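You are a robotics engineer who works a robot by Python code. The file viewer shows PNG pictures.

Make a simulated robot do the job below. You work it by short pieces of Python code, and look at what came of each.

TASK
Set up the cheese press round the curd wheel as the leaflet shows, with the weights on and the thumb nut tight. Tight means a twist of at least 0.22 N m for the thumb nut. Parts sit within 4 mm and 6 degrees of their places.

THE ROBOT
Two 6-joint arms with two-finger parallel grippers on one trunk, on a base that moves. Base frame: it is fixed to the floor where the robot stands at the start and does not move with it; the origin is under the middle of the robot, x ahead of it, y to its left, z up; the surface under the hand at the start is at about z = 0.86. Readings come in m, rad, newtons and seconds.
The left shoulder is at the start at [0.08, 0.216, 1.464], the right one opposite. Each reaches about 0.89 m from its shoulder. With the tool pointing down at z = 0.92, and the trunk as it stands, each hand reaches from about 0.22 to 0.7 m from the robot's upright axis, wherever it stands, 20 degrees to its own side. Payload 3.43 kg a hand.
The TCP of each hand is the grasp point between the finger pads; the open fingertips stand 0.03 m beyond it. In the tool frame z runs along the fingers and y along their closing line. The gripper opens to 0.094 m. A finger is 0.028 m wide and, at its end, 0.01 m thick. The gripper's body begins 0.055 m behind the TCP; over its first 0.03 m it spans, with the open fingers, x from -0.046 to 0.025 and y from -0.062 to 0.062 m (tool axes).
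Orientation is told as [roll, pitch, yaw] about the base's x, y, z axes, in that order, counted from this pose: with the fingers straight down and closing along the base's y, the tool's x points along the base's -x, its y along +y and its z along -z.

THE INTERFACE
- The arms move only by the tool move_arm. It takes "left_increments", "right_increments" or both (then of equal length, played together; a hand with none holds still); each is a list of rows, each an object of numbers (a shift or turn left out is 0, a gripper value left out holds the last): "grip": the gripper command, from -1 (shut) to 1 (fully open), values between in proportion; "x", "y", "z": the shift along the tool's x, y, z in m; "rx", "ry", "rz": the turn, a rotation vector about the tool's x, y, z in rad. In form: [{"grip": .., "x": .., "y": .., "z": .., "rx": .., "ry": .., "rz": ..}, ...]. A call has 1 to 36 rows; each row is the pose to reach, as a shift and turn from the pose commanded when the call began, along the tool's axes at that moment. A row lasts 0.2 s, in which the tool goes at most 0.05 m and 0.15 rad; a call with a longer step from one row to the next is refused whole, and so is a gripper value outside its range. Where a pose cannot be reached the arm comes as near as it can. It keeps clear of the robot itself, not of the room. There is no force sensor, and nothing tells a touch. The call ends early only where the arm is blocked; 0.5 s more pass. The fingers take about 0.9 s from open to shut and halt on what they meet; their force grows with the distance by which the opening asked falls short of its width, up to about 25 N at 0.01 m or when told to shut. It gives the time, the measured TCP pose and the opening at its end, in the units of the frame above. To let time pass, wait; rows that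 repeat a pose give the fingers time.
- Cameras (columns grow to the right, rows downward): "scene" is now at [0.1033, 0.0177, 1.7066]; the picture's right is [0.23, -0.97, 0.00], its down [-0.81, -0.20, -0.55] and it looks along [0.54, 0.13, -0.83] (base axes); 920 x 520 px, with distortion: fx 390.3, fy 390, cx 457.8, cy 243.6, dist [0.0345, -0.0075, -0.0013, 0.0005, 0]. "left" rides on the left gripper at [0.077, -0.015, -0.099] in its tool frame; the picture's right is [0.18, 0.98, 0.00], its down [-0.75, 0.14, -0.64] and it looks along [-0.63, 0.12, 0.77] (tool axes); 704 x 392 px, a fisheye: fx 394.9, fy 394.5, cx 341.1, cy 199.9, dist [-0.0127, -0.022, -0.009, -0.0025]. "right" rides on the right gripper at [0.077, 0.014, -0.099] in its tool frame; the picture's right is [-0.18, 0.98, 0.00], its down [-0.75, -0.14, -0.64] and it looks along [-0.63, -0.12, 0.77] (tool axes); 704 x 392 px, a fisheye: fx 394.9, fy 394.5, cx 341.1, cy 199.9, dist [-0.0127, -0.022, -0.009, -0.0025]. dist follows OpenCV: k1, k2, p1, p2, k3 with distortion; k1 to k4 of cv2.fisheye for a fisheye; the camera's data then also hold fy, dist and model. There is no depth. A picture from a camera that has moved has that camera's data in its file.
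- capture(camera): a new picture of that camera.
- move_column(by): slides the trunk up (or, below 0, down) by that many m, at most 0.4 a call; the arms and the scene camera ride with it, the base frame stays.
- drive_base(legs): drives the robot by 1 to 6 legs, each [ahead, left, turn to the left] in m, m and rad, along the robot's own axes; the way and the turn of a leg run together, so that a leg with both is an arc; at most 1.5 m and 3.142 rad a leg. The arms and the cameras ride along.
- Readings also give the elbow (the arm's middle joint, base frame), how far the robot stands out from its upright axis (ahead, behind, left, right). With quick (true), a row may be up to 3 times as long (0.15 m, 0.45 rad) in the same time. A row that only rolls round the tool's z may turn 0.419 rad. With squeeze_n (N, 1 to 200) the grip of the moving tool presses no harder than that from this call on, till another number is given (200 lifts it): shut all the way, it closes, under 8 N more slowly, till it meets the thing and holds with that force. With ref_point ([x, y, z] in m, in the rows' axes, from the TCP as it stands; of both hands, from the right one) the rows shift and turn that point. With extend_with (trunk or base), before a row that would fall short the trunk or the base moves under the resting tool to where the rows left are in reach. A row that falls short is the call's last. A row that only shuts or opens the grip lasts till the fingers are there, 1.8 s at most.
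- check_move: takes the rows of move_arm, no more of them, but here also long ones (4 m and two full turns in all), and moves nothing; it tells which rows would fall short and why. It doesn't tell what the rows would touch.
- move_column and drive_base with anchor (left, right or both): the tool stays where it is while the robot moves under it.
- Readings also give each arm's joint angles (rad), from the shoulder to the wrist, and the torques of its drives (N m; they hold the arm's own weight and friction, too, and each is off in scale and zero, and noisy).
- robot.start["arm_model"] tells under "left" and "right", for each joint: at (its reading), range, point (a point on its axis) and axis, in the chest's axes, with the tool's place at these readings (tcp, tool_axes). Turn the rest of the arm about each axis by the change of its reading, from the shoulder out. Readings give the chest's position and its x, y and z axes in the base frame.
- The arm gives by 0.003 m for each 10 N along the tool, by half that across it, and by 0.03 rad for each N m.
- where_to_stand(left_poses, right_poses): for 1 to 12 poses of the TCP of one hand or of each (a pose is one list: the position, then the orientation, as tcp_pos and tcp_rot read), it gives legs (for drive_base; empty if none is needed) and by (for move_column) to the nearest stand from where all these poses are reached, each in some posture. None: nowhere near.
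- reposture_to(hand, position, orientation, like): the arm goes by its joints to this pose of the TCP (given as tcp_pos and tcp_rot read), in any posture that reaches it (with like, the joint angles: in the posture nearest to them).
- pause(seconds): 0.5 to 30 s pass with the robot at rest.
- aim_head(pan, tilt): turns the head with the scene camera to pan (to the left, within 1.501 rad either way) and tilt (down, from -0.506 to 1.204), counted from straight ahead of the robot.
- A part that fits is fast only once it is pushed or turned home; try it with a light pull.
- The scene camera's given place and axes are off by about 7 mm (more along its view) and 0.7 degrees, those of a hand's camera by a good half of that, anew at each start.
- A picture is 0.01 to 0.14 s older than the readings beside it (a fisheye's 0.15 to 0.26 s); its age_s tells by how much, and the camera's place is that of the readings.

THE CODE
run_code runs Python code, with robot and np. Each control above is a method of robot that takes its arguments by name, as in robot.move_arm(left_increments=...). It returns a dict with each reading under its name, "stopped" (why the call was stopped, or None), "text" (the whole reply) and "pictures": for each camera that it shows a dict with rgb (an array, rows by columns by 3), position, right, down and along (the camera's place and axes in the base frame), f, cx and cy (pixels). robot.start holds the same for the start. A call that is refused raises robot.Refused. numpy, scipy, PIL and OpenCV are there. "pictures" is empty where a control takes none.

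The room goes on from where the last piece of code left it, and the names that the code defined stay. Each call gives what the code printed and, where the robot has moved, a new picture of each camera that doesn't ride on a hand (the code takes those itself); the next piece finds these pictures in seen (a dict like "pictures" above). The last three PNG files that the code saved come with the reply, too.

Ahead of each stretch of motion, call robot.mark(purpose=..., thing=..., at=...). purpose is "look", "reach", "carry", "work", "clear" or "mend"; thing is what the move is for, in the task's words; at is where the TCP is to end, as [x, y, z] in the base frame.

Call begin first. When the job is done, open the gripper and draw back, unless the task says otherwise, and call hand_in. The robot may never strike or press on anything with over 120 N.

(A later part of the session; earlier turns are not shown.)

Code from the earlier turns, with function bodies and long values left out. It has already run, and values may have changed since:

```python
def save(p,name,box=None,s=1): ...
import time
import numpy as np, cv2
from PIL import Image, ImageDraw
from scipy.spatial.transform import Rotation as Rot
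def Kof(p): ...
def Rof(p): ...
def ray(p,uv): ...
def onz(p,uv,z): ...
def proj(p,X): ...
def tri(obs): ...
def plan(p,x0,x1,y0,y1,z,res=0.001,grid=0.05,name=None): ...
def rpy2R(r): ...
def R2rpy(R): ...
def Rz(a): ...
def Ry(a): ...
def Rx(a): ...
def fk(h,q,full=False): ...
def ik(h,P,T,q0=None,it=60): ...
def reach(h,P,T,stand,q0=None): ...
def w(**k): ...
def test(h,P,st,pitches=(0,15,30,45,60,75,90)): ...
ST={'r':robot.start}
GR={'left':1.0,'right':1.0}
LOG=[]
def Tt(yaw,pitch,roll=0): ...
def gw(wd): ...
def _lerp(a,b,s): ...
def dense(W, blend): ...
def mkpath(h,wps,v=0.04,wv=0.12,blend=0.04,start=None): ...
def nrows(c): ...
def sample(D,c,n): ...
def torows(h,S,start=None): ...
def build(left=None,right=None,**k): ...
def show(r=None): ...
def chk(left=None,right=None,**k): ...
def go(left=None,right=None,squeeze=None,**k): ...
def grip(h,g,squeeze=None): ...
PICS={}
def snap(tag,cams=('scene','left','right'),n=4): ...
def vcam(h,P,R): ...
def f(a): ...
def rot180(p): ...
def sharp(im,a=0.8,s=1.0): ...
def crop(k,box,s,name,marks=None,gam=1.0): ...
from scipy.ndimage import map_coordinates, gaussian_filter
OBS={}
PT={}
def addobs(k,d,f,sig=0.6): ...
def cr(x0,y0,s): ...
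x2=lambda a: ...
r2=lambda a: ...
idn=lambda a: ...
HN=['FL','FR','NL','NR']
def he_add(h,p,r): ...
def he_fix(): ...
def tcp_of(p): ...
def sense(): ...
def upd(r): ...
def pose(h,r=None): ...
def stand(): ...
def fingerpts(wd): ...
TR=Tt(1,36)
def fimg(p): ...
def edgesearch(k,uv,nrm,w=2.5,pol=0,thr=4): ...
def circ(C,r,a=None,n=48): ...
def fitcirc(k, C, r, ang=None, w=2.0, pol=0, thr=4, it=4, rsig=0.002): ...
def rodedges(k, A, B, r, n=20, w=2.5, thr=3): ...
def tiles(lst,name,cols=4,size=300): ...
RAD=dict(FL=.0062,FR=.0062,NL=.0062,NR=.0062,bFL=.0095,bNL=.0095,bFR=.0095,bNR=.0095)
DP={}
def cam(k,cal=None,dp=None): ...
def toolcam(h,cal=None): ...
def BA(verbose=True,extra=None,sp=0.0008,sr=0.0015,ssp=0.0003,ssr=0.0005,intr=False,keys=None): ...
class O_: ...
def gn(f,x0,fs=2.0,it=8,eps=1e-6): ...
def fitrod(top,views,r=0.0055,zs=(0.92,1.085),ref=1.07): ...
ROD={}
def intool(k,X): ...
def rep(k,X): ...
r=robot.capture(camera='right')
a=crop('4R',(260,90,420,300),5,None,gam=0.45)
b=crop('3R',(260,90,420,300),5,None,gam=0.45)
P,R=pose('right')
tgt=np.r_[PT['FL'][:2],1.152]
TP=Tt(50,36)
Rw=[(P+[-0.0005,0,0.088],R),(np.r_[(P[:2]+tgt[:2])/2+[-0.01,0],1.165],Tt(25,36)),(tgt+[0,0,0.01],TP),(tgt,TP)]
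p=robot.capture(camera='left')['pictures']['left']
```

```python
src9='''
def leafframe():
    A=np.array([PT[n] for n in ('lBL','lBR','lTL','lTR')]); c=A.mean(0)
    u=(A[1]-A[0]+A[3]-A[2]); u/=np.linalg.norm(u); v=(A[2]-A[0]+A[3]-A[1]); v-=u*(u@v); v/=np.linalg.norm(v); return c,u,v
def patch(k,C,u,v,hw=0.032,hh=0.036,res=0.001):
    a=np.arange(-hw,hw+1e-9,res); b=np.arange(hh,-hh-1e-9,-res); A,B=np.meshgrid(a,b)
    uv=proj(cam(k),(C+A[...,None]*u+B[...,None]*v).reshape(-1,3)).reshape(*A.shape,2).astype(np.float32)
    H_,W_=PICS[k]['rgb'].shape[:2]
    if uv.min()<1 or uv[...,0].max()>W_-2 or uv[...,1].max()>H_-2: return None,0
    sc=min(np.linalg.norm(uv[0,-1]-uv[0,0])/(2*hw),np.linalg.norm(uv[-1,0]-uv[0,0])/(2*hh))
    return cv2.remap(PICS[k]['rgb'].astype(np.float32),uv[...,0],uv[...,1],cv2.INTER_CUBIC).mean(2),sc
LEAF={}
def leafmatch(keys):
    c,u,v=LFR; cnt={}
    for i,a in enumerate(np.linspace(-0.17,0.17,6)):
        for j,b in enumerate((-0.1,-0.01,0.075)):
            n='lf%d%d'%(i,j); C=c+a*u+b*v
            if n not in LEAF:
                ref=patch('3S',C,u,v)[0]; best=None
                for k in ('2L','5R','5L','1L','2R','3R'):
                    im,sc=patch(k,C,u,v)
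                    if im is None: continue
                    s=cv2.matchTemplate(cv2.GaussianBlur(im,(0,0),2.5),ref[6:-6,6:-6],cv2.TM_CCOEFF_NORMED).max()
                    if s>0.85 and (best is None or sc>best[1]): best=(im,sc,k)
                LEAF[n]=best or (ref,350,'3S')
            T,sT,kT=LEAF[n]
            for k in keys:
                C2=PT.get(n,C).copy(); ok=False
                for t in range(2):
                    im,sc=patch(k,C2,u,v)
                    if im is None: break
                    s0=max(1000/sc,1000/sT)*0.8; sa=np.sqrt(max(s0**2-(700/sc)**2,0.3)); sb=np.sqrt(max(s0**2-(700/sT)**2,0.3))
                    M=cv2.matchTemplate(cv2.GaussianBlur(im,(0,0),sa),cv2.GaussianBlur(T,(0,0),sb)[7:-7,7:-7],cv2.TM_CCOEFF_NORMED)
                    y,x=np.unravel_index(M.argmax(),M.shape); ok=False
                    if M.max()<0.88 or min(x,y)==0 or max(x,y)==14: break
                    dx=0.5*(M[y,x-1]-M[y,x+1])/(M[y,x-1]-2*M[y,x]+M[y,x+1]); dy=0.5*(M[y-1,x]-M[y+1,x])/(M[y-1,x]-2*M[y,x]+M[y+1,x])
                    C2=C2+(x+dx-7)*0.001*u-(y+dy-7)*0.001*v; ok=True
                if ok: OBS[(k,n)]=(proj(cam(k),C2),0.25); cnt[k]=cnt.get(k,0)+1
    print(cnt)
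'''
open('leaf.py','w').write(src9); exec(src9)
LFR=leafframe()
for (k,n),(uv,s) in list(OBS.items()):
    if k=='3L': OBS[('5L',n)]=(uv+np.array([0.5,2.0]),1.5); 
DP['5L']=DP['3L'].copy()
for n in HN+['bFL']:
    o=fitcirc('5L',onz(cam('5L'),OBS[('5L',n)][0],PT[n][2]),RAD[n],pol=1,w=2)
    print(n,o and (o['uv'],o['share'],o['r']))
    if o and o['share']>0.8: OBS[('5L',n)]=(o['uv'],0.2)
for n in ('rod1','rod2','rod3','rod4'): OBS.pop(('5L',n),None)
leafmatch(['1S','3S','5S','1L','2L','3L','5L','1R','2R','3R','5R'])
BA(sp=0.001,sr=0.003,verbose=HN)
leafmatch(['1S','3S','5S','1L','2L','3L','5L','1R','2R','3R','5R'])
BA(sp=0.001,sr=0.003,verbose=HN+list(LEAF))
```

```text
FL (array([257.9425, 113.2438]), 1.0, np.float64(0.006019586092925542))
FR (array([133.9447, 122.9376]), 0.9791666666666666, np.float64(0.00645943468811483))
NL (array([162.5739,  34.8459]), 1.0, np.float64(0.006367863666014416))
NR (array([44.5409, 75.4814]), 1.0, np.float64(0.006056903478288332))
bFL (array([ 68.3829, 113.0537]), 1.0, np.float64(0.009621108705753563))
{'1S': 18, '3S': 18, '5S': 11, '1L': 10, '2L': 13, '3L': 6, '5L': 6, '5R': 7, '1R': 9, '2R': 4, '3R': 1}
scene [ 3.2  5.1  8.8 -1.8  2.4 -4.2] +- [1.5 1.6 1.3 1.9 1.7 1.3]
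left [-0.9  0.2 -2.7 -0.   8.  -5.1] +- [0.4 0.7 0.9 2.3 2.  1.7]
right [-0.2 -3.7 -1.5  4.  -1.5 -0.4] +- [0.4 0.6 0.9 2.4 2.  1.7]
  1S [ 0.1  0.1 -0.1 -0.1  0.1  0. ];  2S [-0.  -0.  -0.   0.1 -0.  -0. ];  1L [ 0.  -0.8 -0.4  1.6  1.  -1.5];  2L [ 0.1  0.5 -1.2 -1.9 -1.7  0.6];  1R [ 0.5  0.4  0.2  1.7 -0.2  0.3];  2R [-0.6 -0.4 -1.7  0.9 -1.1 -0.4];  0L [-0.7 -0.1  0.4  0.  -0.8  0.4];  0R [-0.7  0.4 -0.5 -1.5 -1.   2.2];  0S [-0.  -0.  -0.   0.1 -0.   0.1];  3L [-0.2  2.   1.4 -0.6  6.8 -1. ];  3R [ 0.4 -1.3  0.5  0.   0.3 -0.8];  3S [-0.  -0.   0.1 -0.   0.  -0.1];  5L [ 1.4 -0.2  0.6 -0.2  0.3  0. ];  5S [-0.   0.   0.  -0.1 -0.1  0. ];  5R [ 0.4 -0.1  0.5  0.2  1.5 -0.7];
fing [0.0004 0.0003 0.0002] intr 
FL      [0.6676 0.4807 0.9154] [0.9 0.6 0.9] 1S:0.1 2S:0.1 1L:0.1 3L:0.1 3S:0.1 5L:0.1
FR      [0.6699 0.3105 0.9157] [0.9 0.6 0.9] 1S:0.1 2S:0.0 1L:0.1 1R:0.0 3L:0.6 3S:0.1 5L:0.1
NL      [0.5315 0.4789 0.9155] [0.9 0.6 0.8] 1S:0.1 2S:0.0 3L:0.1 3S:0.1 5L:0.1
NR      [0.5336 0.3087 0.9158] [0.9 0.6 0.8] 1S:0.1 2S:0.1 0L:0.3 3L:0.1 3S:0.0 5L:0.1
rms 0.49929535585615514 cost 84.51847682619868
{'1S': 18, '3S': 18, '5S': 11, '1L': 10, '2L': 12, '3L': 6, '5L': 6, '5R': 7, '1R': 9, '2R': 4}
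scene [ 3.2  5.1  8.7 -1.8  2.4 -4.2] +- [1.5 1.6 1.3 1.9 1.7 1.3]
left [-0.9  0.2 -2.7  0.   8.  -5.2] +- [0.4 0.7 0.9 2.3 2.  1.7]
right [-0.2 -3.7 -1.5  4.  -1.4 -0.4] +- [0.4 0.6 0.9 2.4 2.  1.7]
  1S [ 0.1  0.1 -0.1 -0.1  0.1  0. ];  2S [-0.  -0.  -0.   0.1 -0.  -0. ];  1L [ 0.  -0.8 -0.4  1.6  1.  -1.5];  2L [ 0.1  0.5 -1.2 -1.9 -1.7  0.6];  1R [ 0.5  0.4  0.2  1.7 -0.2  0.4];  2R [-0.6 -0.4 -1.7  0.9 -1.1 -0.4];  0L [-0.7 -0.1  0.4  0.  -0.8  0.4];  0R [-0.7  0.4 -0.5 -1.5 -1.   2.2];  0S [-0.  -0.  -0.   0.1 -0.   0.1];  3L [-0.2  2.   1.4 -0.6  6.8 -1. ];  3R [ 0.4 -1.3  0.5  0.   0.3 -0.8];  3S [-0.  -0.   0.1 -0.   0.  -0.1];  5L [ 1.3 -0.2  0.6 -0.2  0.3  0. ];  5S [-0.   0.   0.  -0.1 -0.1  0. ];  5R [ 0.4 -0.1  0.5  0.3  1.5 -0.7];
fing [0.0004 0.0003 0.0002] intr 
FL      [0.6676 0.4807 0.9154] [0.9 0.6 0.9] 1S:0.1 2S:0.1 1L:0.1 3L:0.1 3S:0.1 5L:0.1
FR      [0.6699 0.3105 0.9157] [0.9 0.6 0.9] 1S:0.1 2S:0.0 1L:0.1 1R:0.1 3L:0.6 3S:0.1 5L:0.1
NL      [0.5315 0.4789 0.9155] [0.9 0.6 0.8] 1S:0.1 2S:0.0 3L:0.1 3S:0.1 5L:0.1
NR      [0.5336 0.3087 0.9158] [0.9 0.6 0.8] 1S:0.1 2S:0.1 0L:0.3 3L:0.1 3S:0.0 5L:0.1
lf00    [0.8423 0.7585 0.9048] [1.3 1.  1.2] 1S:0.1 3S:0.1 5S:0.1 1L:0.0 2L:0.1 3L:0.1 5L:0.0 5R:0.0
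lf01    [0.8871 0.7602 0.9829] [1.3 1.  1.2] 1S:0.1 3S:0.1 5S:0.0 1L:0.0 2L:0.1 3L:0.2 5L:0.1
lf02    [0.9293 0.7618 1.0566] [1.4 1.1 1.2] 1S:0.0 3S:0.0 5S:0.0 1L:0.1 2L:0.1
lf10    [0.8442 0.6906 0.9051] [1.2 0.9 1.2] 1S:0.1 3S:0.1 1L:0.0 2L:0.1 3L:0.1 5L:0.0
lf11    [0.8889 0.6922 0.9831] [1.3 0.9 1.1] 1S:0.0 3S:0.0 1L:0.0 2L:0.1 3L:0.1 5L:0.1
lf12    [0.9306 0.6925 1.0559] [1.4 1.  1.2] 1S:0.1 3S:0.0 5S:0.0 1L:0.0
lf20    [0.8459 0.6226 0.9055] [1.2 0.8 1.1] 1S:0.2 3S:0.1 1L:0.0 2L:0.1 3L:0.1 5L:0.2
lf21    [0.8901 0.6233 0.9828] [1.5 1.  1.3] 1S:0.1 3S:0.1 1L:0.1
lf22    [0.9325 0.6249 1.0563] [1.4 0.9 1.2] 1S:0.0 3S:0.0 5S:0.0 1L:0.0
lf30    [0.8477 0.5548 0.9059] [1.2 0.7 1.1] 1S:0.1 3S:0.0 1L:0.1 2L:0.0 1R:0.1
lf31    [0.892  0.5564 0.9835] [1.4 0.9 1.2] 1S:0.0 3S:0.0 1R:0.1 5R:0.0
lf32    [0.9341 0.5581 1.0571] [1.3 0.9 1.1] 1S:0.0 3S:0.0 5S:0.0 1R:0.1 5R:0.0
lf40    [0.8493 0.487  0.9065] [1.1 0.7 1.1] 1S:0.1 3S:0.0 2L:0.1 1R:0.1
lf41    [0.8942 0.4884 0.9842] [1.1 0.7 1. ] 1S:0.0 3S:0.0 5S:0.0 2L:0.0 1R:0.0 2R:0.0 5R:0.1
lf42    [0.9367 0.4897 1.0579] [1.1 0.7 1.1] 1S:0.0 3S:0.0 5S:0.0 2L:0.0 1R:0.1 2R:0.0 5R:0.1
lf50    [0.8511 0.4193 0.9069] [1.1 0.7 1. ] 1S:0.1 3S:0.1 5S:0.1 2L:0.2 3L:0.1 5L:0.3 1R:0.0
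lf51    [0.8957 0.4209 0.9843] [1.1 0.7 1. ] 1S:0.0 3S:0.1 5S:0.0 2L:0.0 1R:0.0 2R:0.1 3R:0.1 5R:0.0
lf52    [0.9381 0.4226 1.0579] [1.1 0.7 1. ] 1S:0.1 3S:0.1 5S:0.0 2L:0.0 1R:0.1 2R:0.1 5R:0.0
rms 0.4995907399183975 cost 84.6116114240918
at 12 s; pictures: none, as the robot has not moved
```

```python
def heldrod(tag,hole,zb=None):
    kR,kL=tag+'R',tag+'L'
    if kL not in DP: DP[kL]=DP['5L'].copy()
    # hole in the left picture now
    o=fitcirc(kL,PT[hole],.0062,pol=1,w=2); sh=np.zeros(3)
    if o and o['share']>0.8: sh=o['c']-PT[hole]
    P,R=tcp_of(PICS[kR]); zb=zb or P[2]-0.21
    x=np.array([P[0],P[1],0,0.]); ref=P[2]
    for t in range(3):
        A=[];b=[];info={}
        for k,(z0,z1),sg in ((kL,(zb+0.006,zb+0.1),0.3),(kR,(P[2]-0.062,P[2]-0.028),0.4)):
            pt=lambda z:np.array([x[0]+x[2]*(z-ref),x[1]+x[3]*(z-ref),z])
            e=rodedges(k,pt(z0),pt(z1),0.00575,n=30,w=5 if t==0 else 2)
            dist=np.linalg.norm(e['X']-cam(k)['position'],axis=1); wgt=1/(dist/395*sg*np.sqrt(len(dist))/2)
            A.append(np.c_[e['s'][:,:2],e['s'][:,:2]*(e['X'][:,2:]-ref)]*wgt[:,None]); b.append(e['mid']*wgt)
            info[k]=(len(dist),np.round(np.polyfit(e['X'][:,2]-e['X'][:,2].mean(),e['mid'],1)*1000,2).tolist(),round(float(np.median(e['wd']))*1000,1))
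        # priors: axis through the TCP, square to the closing line
        y=R[:,1]; A.append(np.array([[y[0],y[1],0,0]])/0.0004); b.append([-(y[:2]@(x[:2]-P[:2]))/0.0004])
        A.append(np.array([[0,0,y[0],y[1]]])/0.005); b.append([-(y@np.r_[x[2:],1])/0.005])
        A.append(np.array([[y[1],-y[0],0,0]])/0.001); b.append([-(np.array([y[1],-y[0]])@(x[:2]-P[:2]))/0.001])
        x=x+np.linalg.lstsq(np.vstack(A),np.concatenate(b),rcond=None)[0]
    tip=x[:2]+x[2:]*(zb-ref); v=PT[hole]-cam(kL)['position']; s=np.array([-v[1],v[0]]); s/=np.linalg.norm(s); shl=s*(s@sh[:2])
    print('axis at TCP',np.round((x[:2]-P[:2])*1000,2),'tilt mrad',np.round(x[2:]*1000,1),'tip-hole mm',np.round((tip-PT[hole][:2]-shl)*1000,2),'hole shift',np.round(sh*1000,2),info)
    return x,tip-shl,ref
x,tip,ref=heldrod('5','FL')
k='5L'; zs=np.arange(0.925,0.96,0.005)
Image.fromarray(crop('5L',(235,100,275,170),16,None,proj(cam('5L'),np.c_[np.tile(tip,(len(zs),1)),zs]))[::-1,::-1]).save('a.png')
```

```text
axis at TCP [1.   1.88] tilt mrad [-9.4 -7.9] tip-hole mm [2.41 2.56] hole shift [-0.24  0.12  0.  ] {'5L': (27, [-5.82, -0.03], 11.5), '5R': (29, [-4.67, -0.01], 11.7)}
at 12 s; pictures: a.png
```

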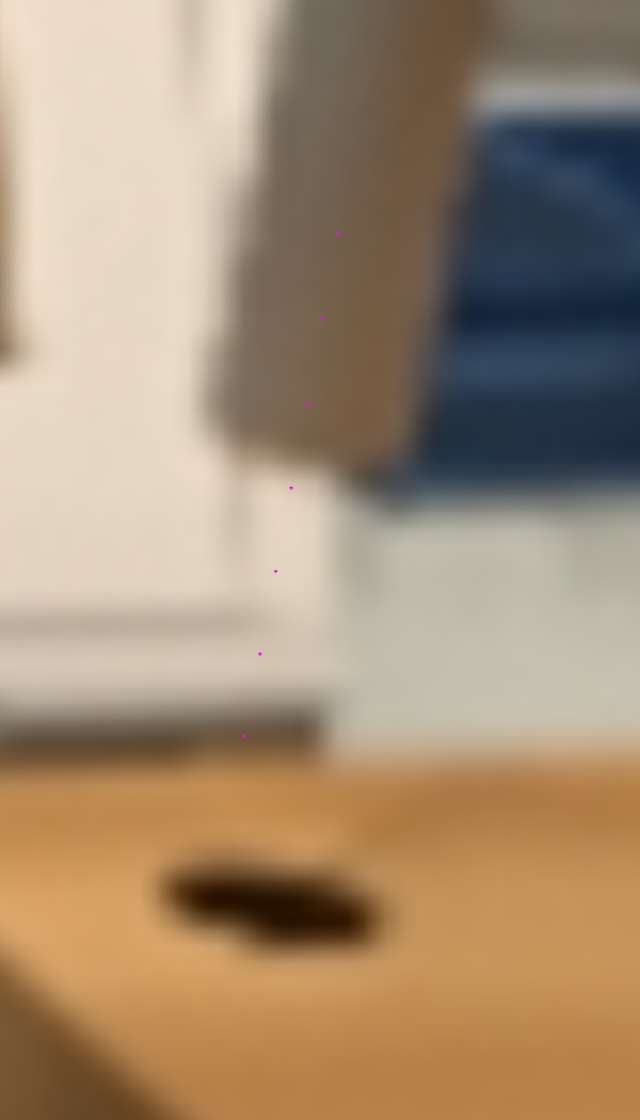

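```python
def align(x,tip,zb,hole,z,full=True):
    # new hand pose that stands the rod upright with its tip over the hole at height z
    P,R=pose('right'); a=np.r_[x[2:],1]; a/=np.linalg.norm(a); rv=np.cross(a,[0,0,1.]) if full else np.zeros(3)
    Q_=Rot.from_rotvec(rv).as_matrix(); T=np.r_[tip,zb]
    return np.r_[PT[hole][:2],z]+Q_@(P-T),Q_@R
Pn,Rn=align(x,tip,0.9435,'FL',0.9195)
go(right=[(Pn,Rn)],v=0.015)
snap('6'); DP['6R']=DP['5R'].copy()
x,tip,ref=heldrod('6','FL',0.92)
zs=np.arange(0.9155,0.95,0.005)
a=crop('6L',(240,100,280,150),16,None,proj(cam('6L'),np.c_[np.tile(tip,(len(zs),1)),zs]))[::-1,::-1]
b=crop('6S',(345,260,375,290),26.67,None)
Image.fromarray(np.hstack([a,b[:800]])).save('a.png')
```

```text
right t 13.1 at [0.6665 0.4795 1.1266] err mm [-0.1  0.7  0.7] rot mrad [3.6 1.9 0.3] w 0.0155 tq [-0.03, 20.47, -0.41, 8.14, -0.13, 0.89, -0.03]
axis at TCP [0.76 1.6 ] tilt mrad [ 1.1 -5. ] tip-hole mm [-0.82  1.  ] hole shift [-0.93  1.15  0.  ] {'6L': (26, [-4.23, -0.02], 11.6), '6R': (28, [-4.38, -0.02], 11.7)}
at 13 s; pictures: scene, a.png
```

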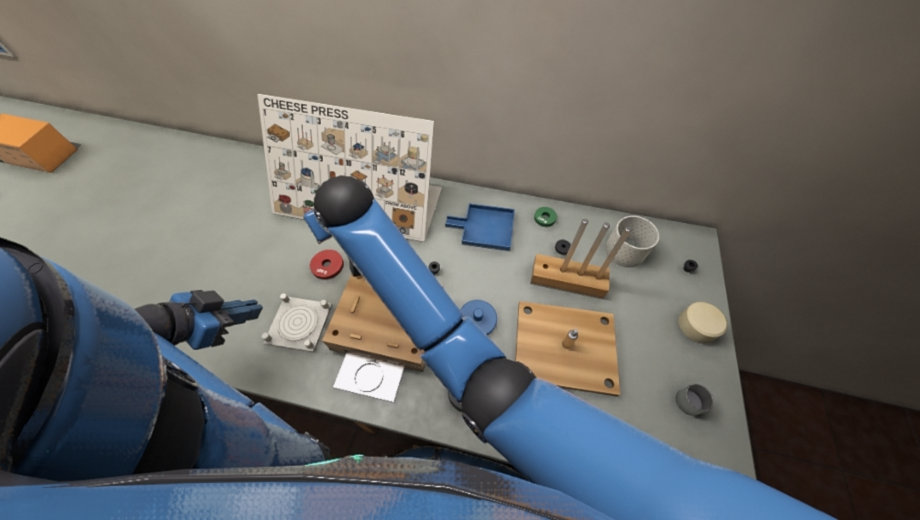

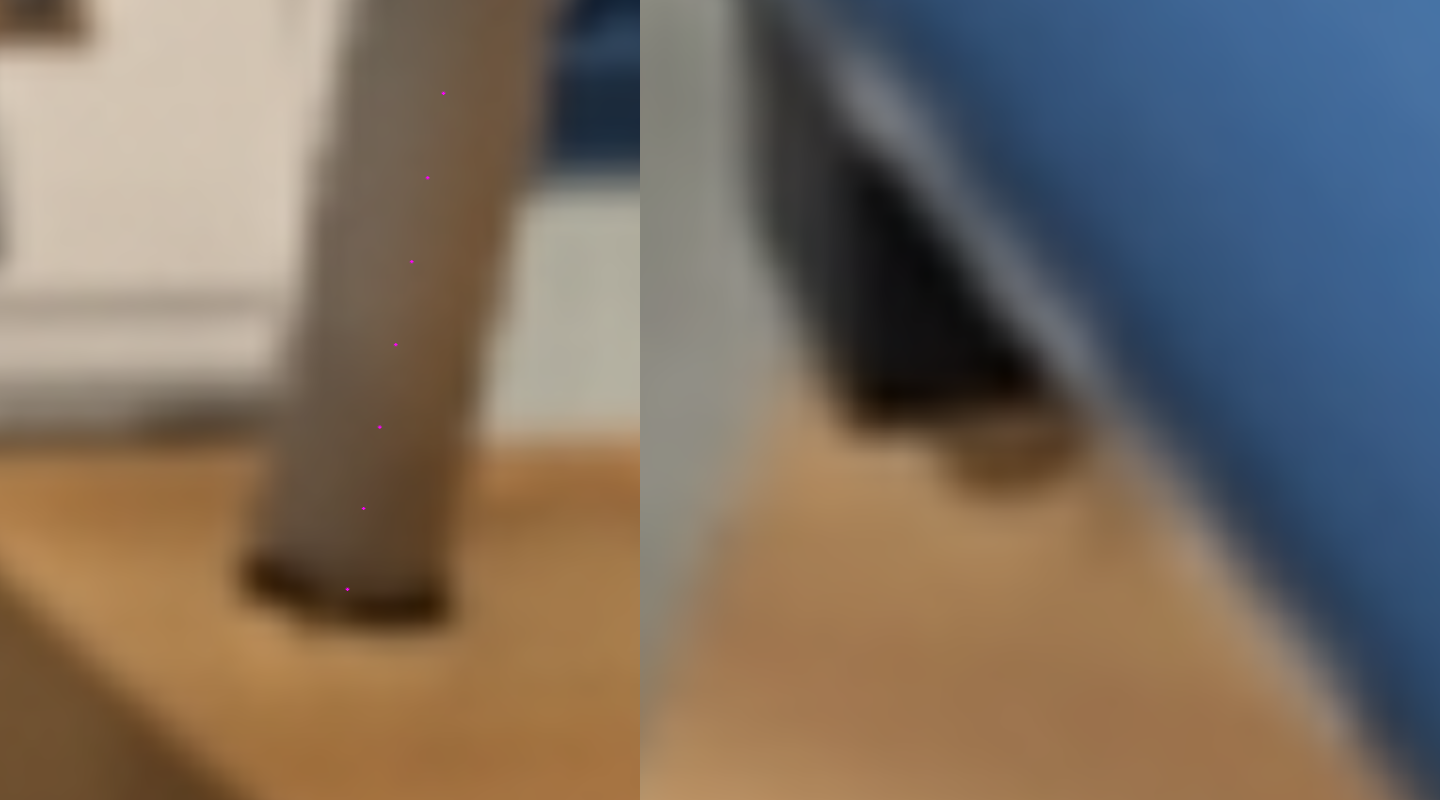

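```python
P,R=pose('right')
go(right=[(P+[0.0007,-0.0008,-0.001],R),(P+[0.0007,-0.0008,-0.010],R)],v=0.005,blend=0.001)
snap('7',('left','right'))
a=crop('7L',(240,100,280,150),16,None)[::-1,::-1]
b=cv2.resize(crop('7R',(280,120,400,290),4,None,gam=0.5)[::-1,::-1],(564,800)); c=cv2.resize(crop('6R',(280,120,400,290),4,None,gam=0.5)[::-1,::-1],(564,800))
Image.fromarray(np.hstack([a,b,c])).save('a.png')
```

```text
right t 14.2 at [0.6669 0.4799 1.1161] err mm [-0.4  1.3 -0.4] rot mrad [ 0.4  0.6 -1.8] w 0.0155 tq [-0.21, 20.12, -0.42, 8.2, -0.14, 0.98, -0.03]
at 14 s; pictures: scene, a.png
```

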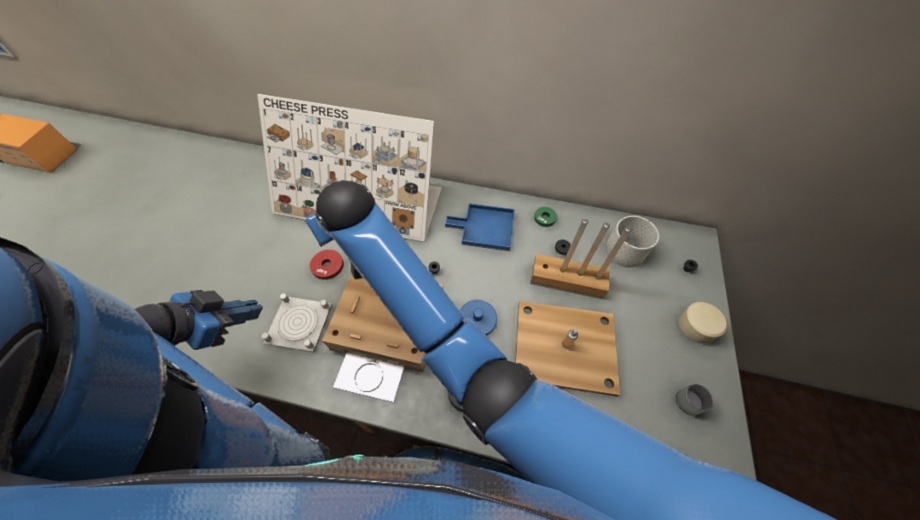

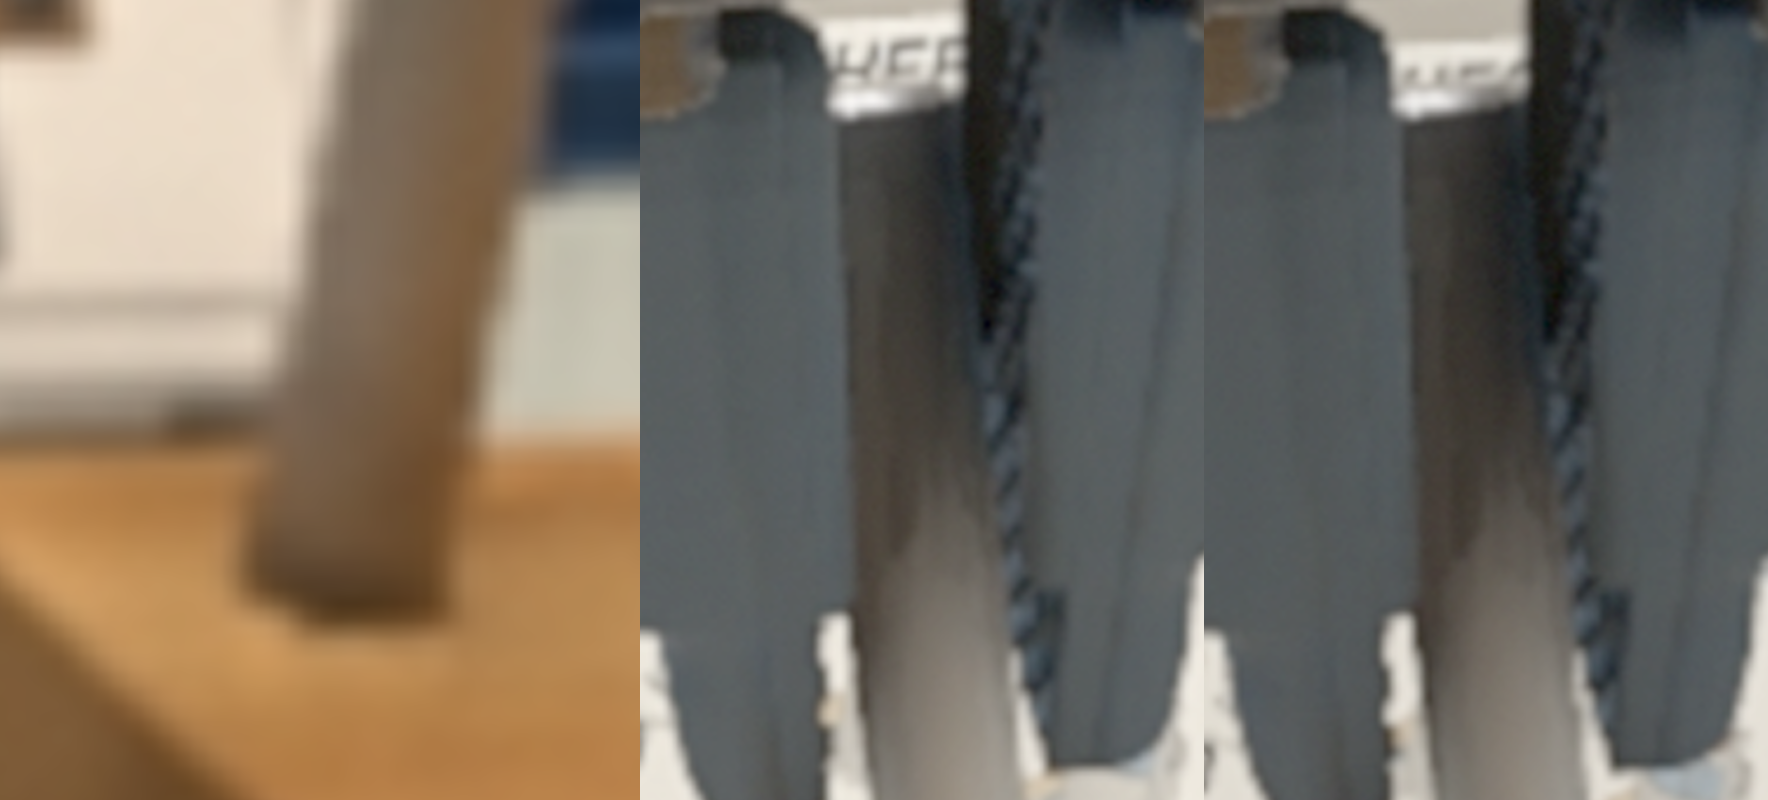

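```python
def down(h,d,v=0.008,dxy=(0,0)):
    P,R=pose(h); return go(**{h:[(P+[dxy[0],dxy[1],-d],R)]},v=v)
def rodtop(k):
    # row of the rod's bright top between the fingers
    im=PICS[k]['rgb'].astype(float).mean(2)[235:290,338:352].mean(1); g=np.diff(gaussian_filter(im,0.7)); i=g.argmax()
    return 235+i+0.5+0.5*(g[i-1]-g[i+1])/(g[i-1]-2*g[i]+g[i+1])
down('right',0.018)
snap('8',('right',)); print([rodtop(k) for k in ('4R','5R','7R','8R')])
```

```text
right t 15.6 at [0.6679 0.4809 1.099 ] err mm [1.  0.9 0.9] rot mrad [ 1.8 -1.5  0.6] w 0.0155 tq [0.03, 20.77, -0.47, 8.25, -0.14, 0.88, -0.02]
[np.float64(266.51412991543214), np.float64(266.6541542448606), np.float64(266.65207295294067), np.float64(266.6648778390596)]
at 16 s; pictures: scene
```

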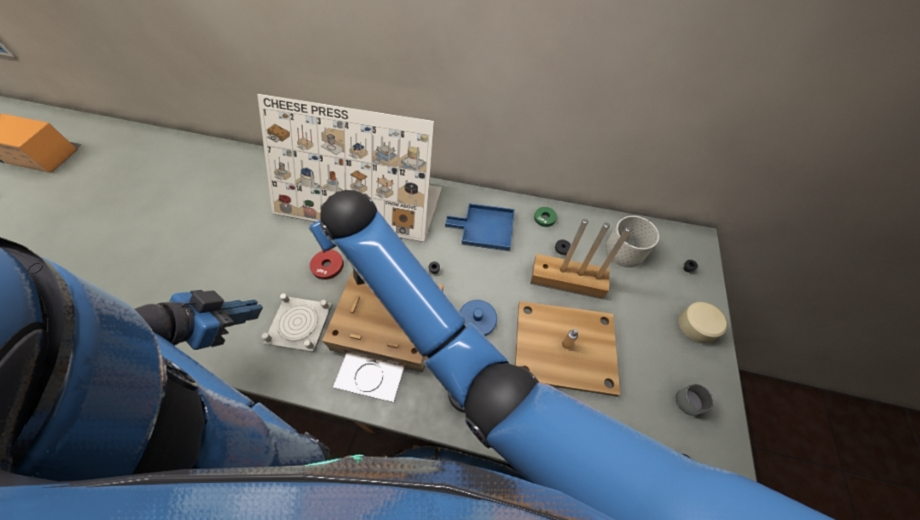

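```python
down('right',0.007,v=0.005,dxy=(-0.0003,-0.0003))
snap('8',('right',)); print(rodtop('8R'))
```

```text
right t 16.3 at [0.667  0.4801 1.0977] err mm [-0.5 -0.4  5.7] rot mrad [ 4.  -3.9 -0.5] w 0.0155 tq [0.22, 13.28, -0.17, 4.35, -0.03, -0.28, -0.03]
266.7226856484427
at 16 s; pictures: scene
```

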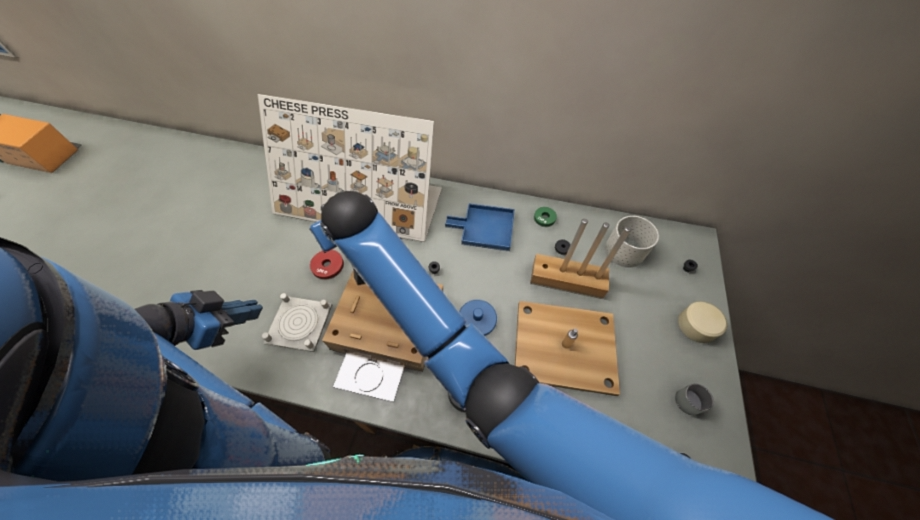

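```python
robot.mark(purpose='work',thing='first rod',at=[0.667,0.480,1.097])
down('right',0.006,v=0.005)
snap('8',('right',)); print(rodtop('8R'))
```

```text
right t 17.1 at [0.6664 0.4789 1.0972] err mm [-0.6 -1.2  5.5] rot mrad [ 6.7 -5.4  1.4] w 0.0155 tq [0.53, 6.72, -0.49, -0.31, -0.07, -1.62, 0.02]
266.78465382149494
at 17 s; pictures: scene
```

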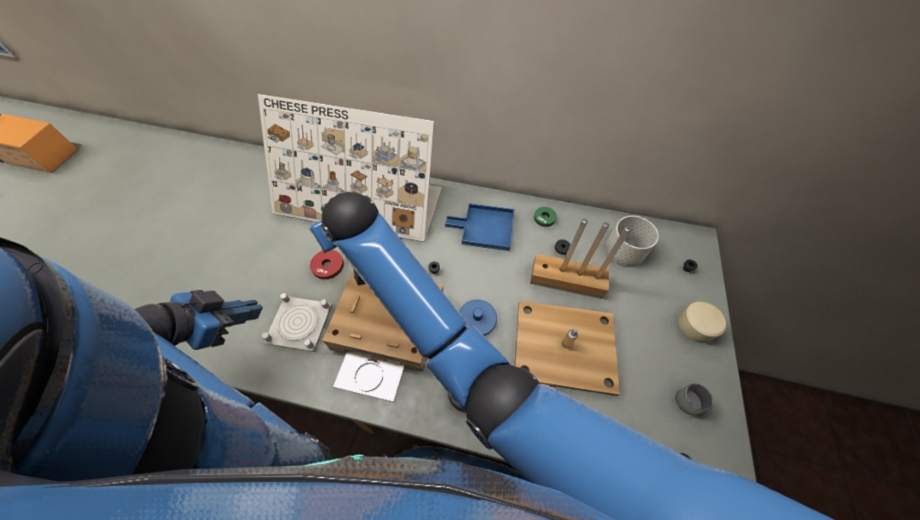

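```python
src10='''
CMD={}
def seq(h,segs,cmd=False,squeeze=None,check=False,quiet=False):
    # segs: list of ('p',waypoints,opts) | ('g',value) | ('w',n)
    st=CMD[h] if cmd else pose(h); g0=GR[h]; cur=st; S=[]
    for s in segs:
        if s[0]=='p':
            D,c=mkpath(h,s[1],start=cur,**(s[2] if len(s)>2 else {})); S+=sample(D,c,nrows(c))
        elif s[0]=='g': S.append((cur[0],cur[1],s[1]))
        elif s[0]=='w': S+=[(cur[0],cur[1],GR[h])]*s[1]
        cur=S[-1][:2]; GR[h]=S[-1][2]
    a={h+'_increments':torows(h,S,st)}
    if check:
        GR[h]=g0; print(len(S),'rows:',robot.check_move(**a)['text']); return S
    if squeeze: a['squeeze_n']=squeeze
    try: r=upd(robot.move_arm(**a))
    except Exception: GR[h]=g0; raise
    LOG.append(r['text']); CMD[h]=cur; P,R=pose(h)
    print(h,len(S),'rows t',r['t'],'at',P,'err mm',np.round((P-cur[0])*1000,1),'rot mrad',np.round(Rot.from_matrix(R@cur[1].T).as_rotvec()*1000,1),'w',r[h+'_gripper_width'],'tq',r[h+'_joint torques'],'chest z',r['chest position'][2])
    if r['stopped']: print('STOPPED',r['stopped'],r['text'])
    return r
def mark(p,t,at): robot.mark(purpose=p,thing=t,at=[round(float(a),4) for a in at])
'''
open('seq.py','w').write(src10); exec(src10)
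P,R=pose('right')
CMD['right']=(np.array([0.6676,0.4806,1.086]),Rot.from_rotvec([-0.0107,0.0093,-0.0009]).as_matrix()@R)
Pu=np.array([0.6676,0.4806,1.0985]); Ru=CMD['right'][1]
G2=np.array([0.8013,0.0332,1.072]); pre=G2-TR[:,2]*0.055
segs=[('p',[(Pu,Ru)],dict(v=0.02)),('g',gw(0.024)),('p',[(Pu-Ru[:,2]*0.065,Ru),((0.69,0.24,1.155),Tt(22,36)),(pre-TR[:,2]*0.03,TR),(pre,TR)],dict(blend=[0.02,0.1,0.02]))]
seq('right',segs,cmd=True,check=True)
mark('reach','second rod',G2)
seq('right',segs,cmd=True)
snap('9')
save(rot180(PICS['9L']),'a.png',s=2); save(rot180(PICS['9R']),'b.png',s=2)
```

```text
17 rows: every row is in reach
right 17 rows t 21.4 at [0.7696 0.0305 1.1193] err mm [ 0.7 -2.2  2.8] rot mrad [-3.9  1.4  3.6] w 0.0236 tq [-0.49, 11.35, -0.3, 6.92, -0.29, 0.69, 0.03] chest z 1.463
at 21 s; pictures: scene, a.png, b.png
```

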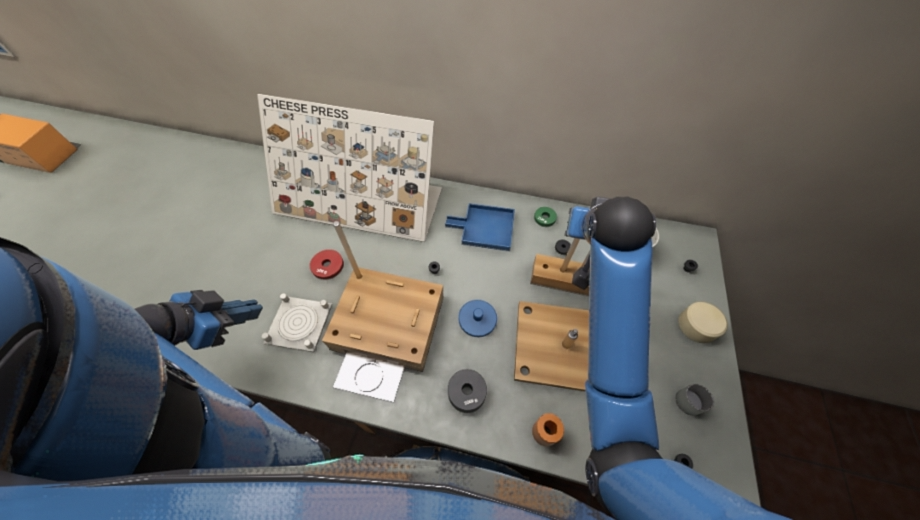

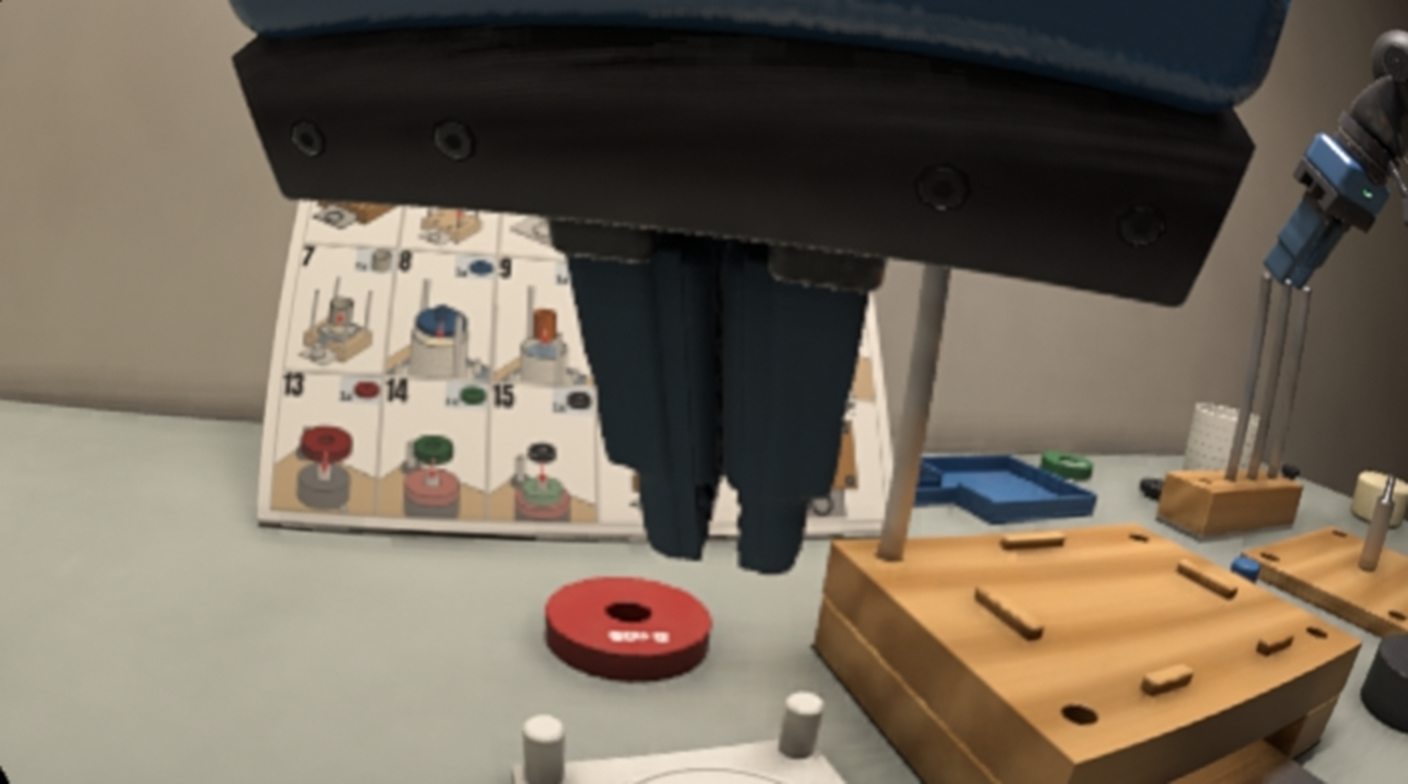

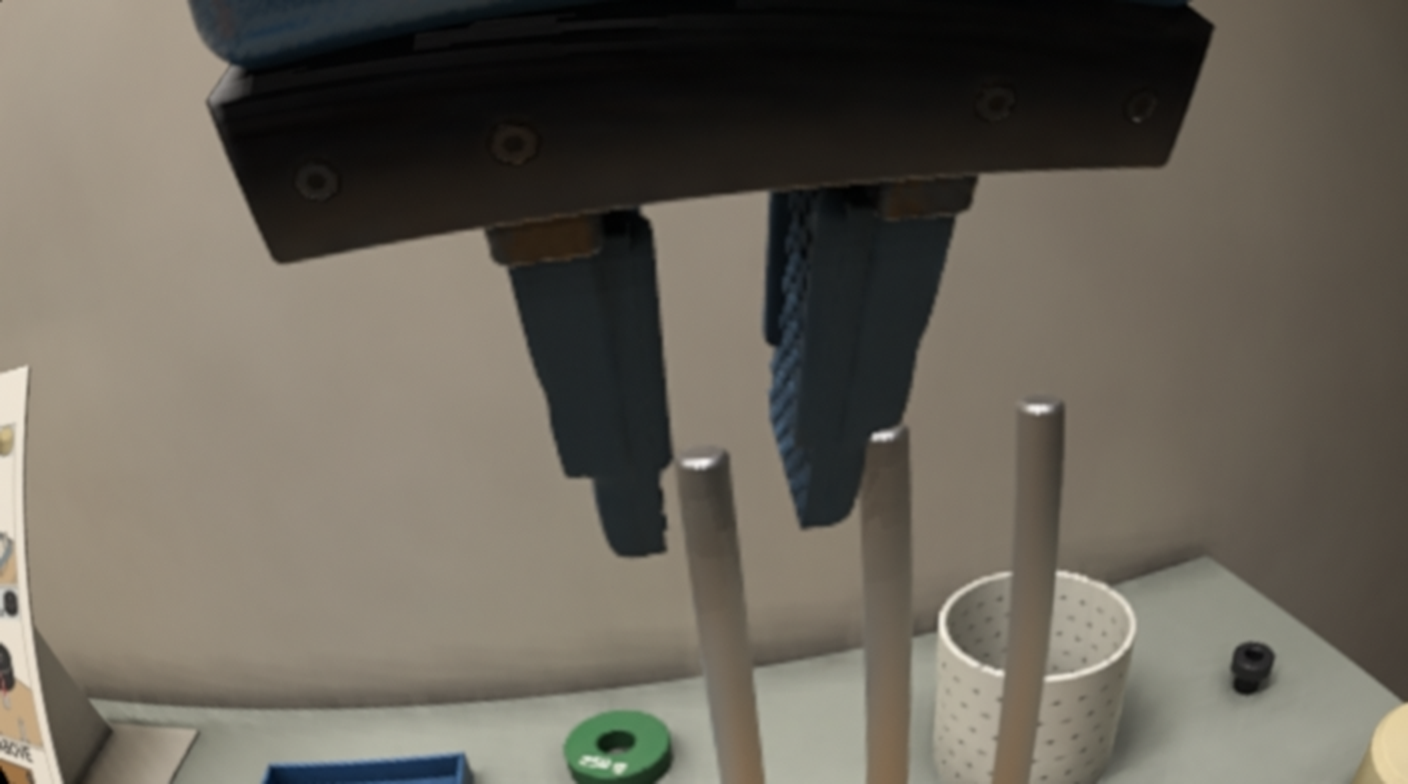

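```python
def pickrod(n,tag,hole,yaw,via,name):
    k=tag+'R'; x=ROD[n]; pt=lambda z:np.array([x[0]+x[2]*(z-1.07),x[1]+x[3]*(z-1.07),z])
    e=rodedges(k,pt(1.03),pt(1.086),0.00575,w=6); d=np.median(e['mid']); s=e['s'].mean(0); print('rod off',d,s,len(e['mid']))
    G=pt(1.0735)+0.7*d*s
    seq('right',[('p',[(G,TR)],dict(v=0.03)),('g',-1)])
    P,R=pose('right'); w_=ST['r']['right_gripper_width']
    if not 0.009<w_<0.018: print('bad grip'); return
    pitch=np.degrees(np.arctan2(R[0,2],-R[2,2]))+np.degrees(x[2])*0.75; print('pitch',pitch)
    TP=Tt(yaw,pitch); tgt=np.r_[PT[hole][:2]-0.001*np.array([np.cos(np.radians(yaw)),np.sin(np.radians(yaw))]),P[2]+0.0595]
    Rw=[(P+[0.05*x[2],0.05*x[3],0.085],R)]+[(v_,Tt(yaw*f_,36)) for v_,f_ in via]+[(tgt+[0,0,0.025],TP),(tgt,TP)]
    mark('carry',name,tgt-[0,0,0.034])
    seq('right',[('p',Rw,dict(blend=[0.025]+[0.1]*len(via)+[0.02]))])
def lookrod(tag,hole):
    snap(tag); P,R=pose('right'); x,tip,ref=heldrod(tag,hole,P[2]-0.208)
    zs=np.arange(0.9155,0.95,0.005); uv=proj(cam(tag+'L'),PT[hole]); us=proj(cam(tag+'S'),PT[hole])
    a=crop(tag+'L',(uv[0]-20,uv[1]-12,uv[0]+20,uv[1]+38),16,None,proj(cam(tag+'L'),np.c_[np.tile(tip,(len(zs),1)),zs]))[::-1,::-1]
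    b=crop(tag+'S',(us[0]-15,us[1]-15,us[0]+15,us[1]+15),26.7,None,[us])
    Image.fromarray(np.hstack([a[:799],b[:799]])).save('a.png'); return x,tip,P[2]-0.208
pickrod('rod2','9','FR',44,[],'second rod')
x,tip,zb=lookrod('10','FR')
```

```text
rod off 9.201800701724911e-05 [-0.06   -0.9982  0.0023] 18
right 5 rows t 23.2 at [0.8001 0.0321 1.0736] err mm [-1.2 -1.   0.1] rot mrad [-3.  -4.5 -2.1] w 0.0158 tq [0.03, 12.14, -0.24, 7.0, -0.16, 0.65, -0.01] chest z 1.463
pitch 35.854485615096095
right 12 rows t 26.1 at [0.6694 0.3102 1.1331] err mm [0.3 0.4 0. ] rot mrad [-1.8  1.8  1.5] w 0.0158 tq [0.22, 15.11, -0.53, 7.65, 0.04, 0.85, -0.04] chest z 1.4632
axis at TCP [0.5  0.84] tilt mrad [-6.3 -5.9] tip-hole mm [1.22 1.67] hole shift [ 4.98 -5.78  0.  ] {'10L': (21, [-0.78, -0.74], 10.5), '10R': (27, [-3.64, -0.01], 11.6)}
at 26 s; pictures: scene, a.png
```

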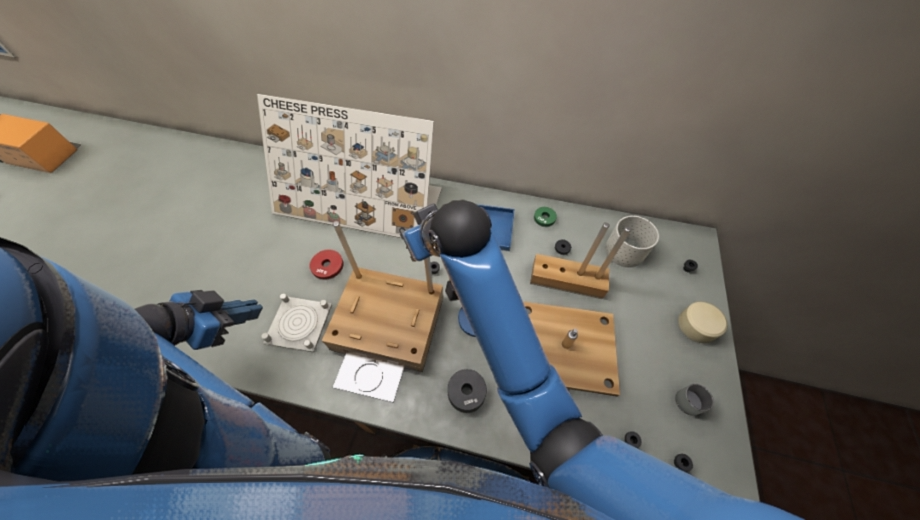

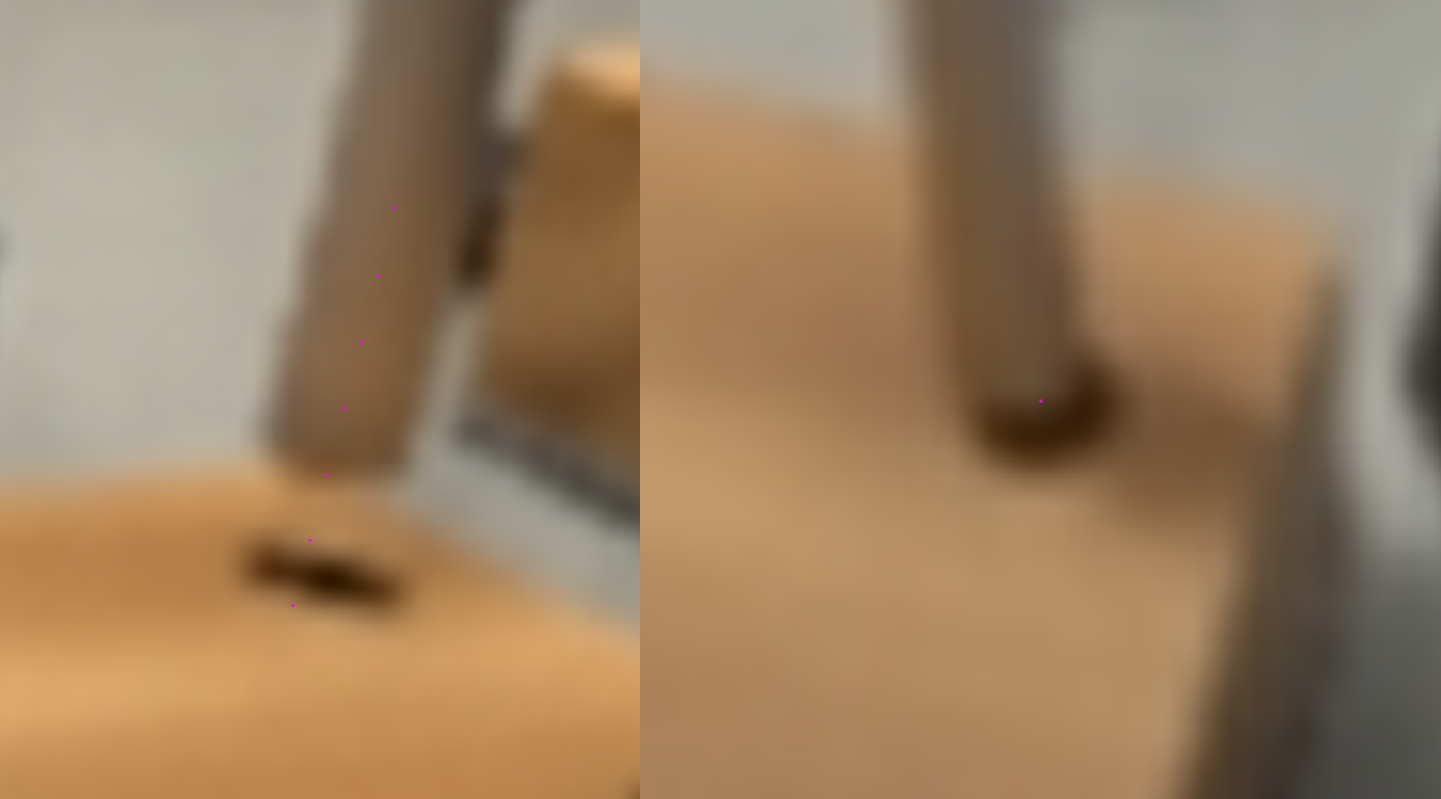

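```python
src11='''
import io,contextlib
def anchor(k,holes=(),leaf=True,sp=0.001,sr=0.003,verbose=True):
    DP.setdefault(k,np.zeros(6))
    if leaf:
        with contextlib.redirect_stdout(io.StringIO()): leafmatch([k])
    for n in holes:
        o=fitcirc(k,PT[n],RAD[n],pol=1,w=2.5,it=5)
        if o and o['share']>0.85 and abs(o['r']-RAD[n])<0.0008: OBS[(k,n)]=(o['uv'],0.2)
    L=[(n,v) for (kk,n),v in OBS.items() if kk==k and n in PT]
    if not L: return
    X=np.array([PT[n] for n,v in L]); U=np.array([v[0] for n,v in L]); S=np.array([v[1] for n,v in L])
    pri=np.array([0.0004]*3+[0.0007]*3 if k[-1]=='S' else [sp]*3+[sr]*3)
    o=gn(lambda d:np.r_[d/pri,((proj(cam(k,None,{k:d}),X).reshape(-1,2)-U)/S[:,None]).ravel()],DP[k]); DP[k]=o.x
    if verbose: print(k,'anchored on',len(L),[n for n,v in L if n[:2]!='lf'],np.round(o.x*1000,1),'res px',round(float(np.sqrt(np.mean((proj(cam(k),X).reshape(-1,2)-U)**2))),2))
def heldrod(tag,hole,zb,scene=None):
    kR,kL,kS=tag+'R',tag+'L',tag+'S'
    P,R=tcp_of(PICS[kR]); x=np.array([P[0],P[1],0,0.]); ref=P[2]
    V=[(kL,(zb+0.003,zb+0.1),0.3),(kR,(P[2]-0.062,P[2]-0.028),0.6)]
    if scene: V.append((kS,(zb+scene[0],zb+scene[1]),0.2))
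    for t in range(3):
        A=[];b=[];info={}
        for k,(z0,z1),sg in V:
            pt=lambda z:np.array([x[0]+x[2]*(z-ref),x[1]+x[3]*(z-ref),z])
            e=rodedges(k,pt(z0),pt(z1),0.00575,n=40,w=(5 if k!=kS else 2.5) if t==0 else 1.8)
            dist=np.linalg.norm(e['X']-cam(k)['position'],axis=1); ok=np.abs(e['wd']-0.0116)<0.0004+dist*0.0012
            if ok.sum()<5: continue
            e={a:v[ok] for a,v in e.items()}; dist=dist[ok]
            wgt=1/(dist/395*sg*np.sqrt(len(dist))/2)
            A.append(np.c_[e['s'][:,:2],e['s'][:,:2]*(e['X'][:,2:]-ref)]*wgt[:,None]); b.append(e['mid']*wgt)
            info[k]=(len(dist),np.round(np.polyfit(e['X'][:,2]-e['X'][:,2].mean(),e['mid'],1)*1000,2).tolist(),round(float(np.median(e['wd']))*1000,1))
        y=R[:,1]; A.append(np.array([[y[0],y[1],0,0]])/0.0007); b.append([-(y[:2]@(x[:2]-P[:2]))/0.0007])
        A.append(np.array([[0,0,y[0],y[1]]])/0.005); b.append([-(y@np.r_[x[2:],1])/0.005])
        A.append(np.array([[y[1],-y[0],0,0]])/0.0015); b.append([-(np.array([y[1],-y[0]])@(x[:2]-P[:2]))/0.0015])
        x=x+np.linalg.lstsq(np.vstack(A),np.concatenate(b),rcond=None)[0]
    tip=x[:2]+x[2:]*(zb-ref)
    print('axis at TCP',np.round((x[:2]-P[:2])*1000,2),'tilt mrad',np.round(x[2:]*1000,1),'tip-hole mm',np.round((tip-PT[hole][:2])*1000,2),info)
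    return x,tip,ref
'''
open('anch.py','w').write(src11); exec(src11)
anchor('10L',['NL','NR','FR','bFL']); anchor('10S',['NL','NR','bNL']); anchor('10R')
P,R=pose('right'); zb=P[2]-0.208
x,tip,ref=heldrod('10','FR',zb,scene=(0.005,0.06)); heldrod('10','FR',zb);
```

```text
10L anchored on 10 ['NL', 'NR', 'FR', 'bFL'] [ 2.3 -2.4 -0.5  0.  -0.3 -1.3] res px 0.12
10S anchored on 19 ['NL', 'NR'] [-0.  -0.   0.1 -0.   0.   0. ] res px 0.04
10R anchored on 9 [] [ 1.1 -0.7  0.5  1.2  1.6 -0.6] res px 0.1
axis at TCP [-0.65  1.6 ] tilt mrad [5.3 2.3] tip-hole mm [-2.22  0.82] {'10R': (38, [-4.76, -0.06], 11.5), '10S': (40, [3.61, 0.02], 11.7)}
axis at TCP [-0.16  0.66] tilt mrad [-156.2 -151.2] tip-hole mm [31.87 31.82] {'10R': (15, [-7.87, -0.19], 11.9)}
at 26 s; pictures: none, as the robot has not moved
```

```python
e=rodedges('10L',np.r_[PT['FR'][:2],zb+0.003],np.r_[PT['FR'][:2],zb+0.14],0.00575,n=40,w=3)
print(np.c_[e['X'][:,2],e['mid']*1000,e['wd']*1000].round(3).T)
Image.fromarray(crop('10L',(80,110,160,260),8,None,e['uv'])[::-1,::-1]).save('a.png')
```

```text
[[ 0.928  0.932  0.935  0.953  0.956  0.96   0.991  0.995  0.998  1.002  1.005  1.009  1.012  1.016  1.019  1.023  1.026  1.037  1.041  1.044]
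 [-1.548 -1.653 -1.489 -1.57  -1.701 -1.556 -0.559 -0.742 -0.344 -0.615 -1.076 -1.593 -1.508 -0.948 -1.162 -1.43  -1.254 -0.933 -1.285 -1.588]
 [11.204 11.533 11.123 11.295 11.572 11.475  9.624  9.488  9.339  9.373 10.794 11.308 11.573 10.002  9.993 10.893 10.158  9.62  10.117 10.91 ]]
at 26 s; pictures: a.png
```

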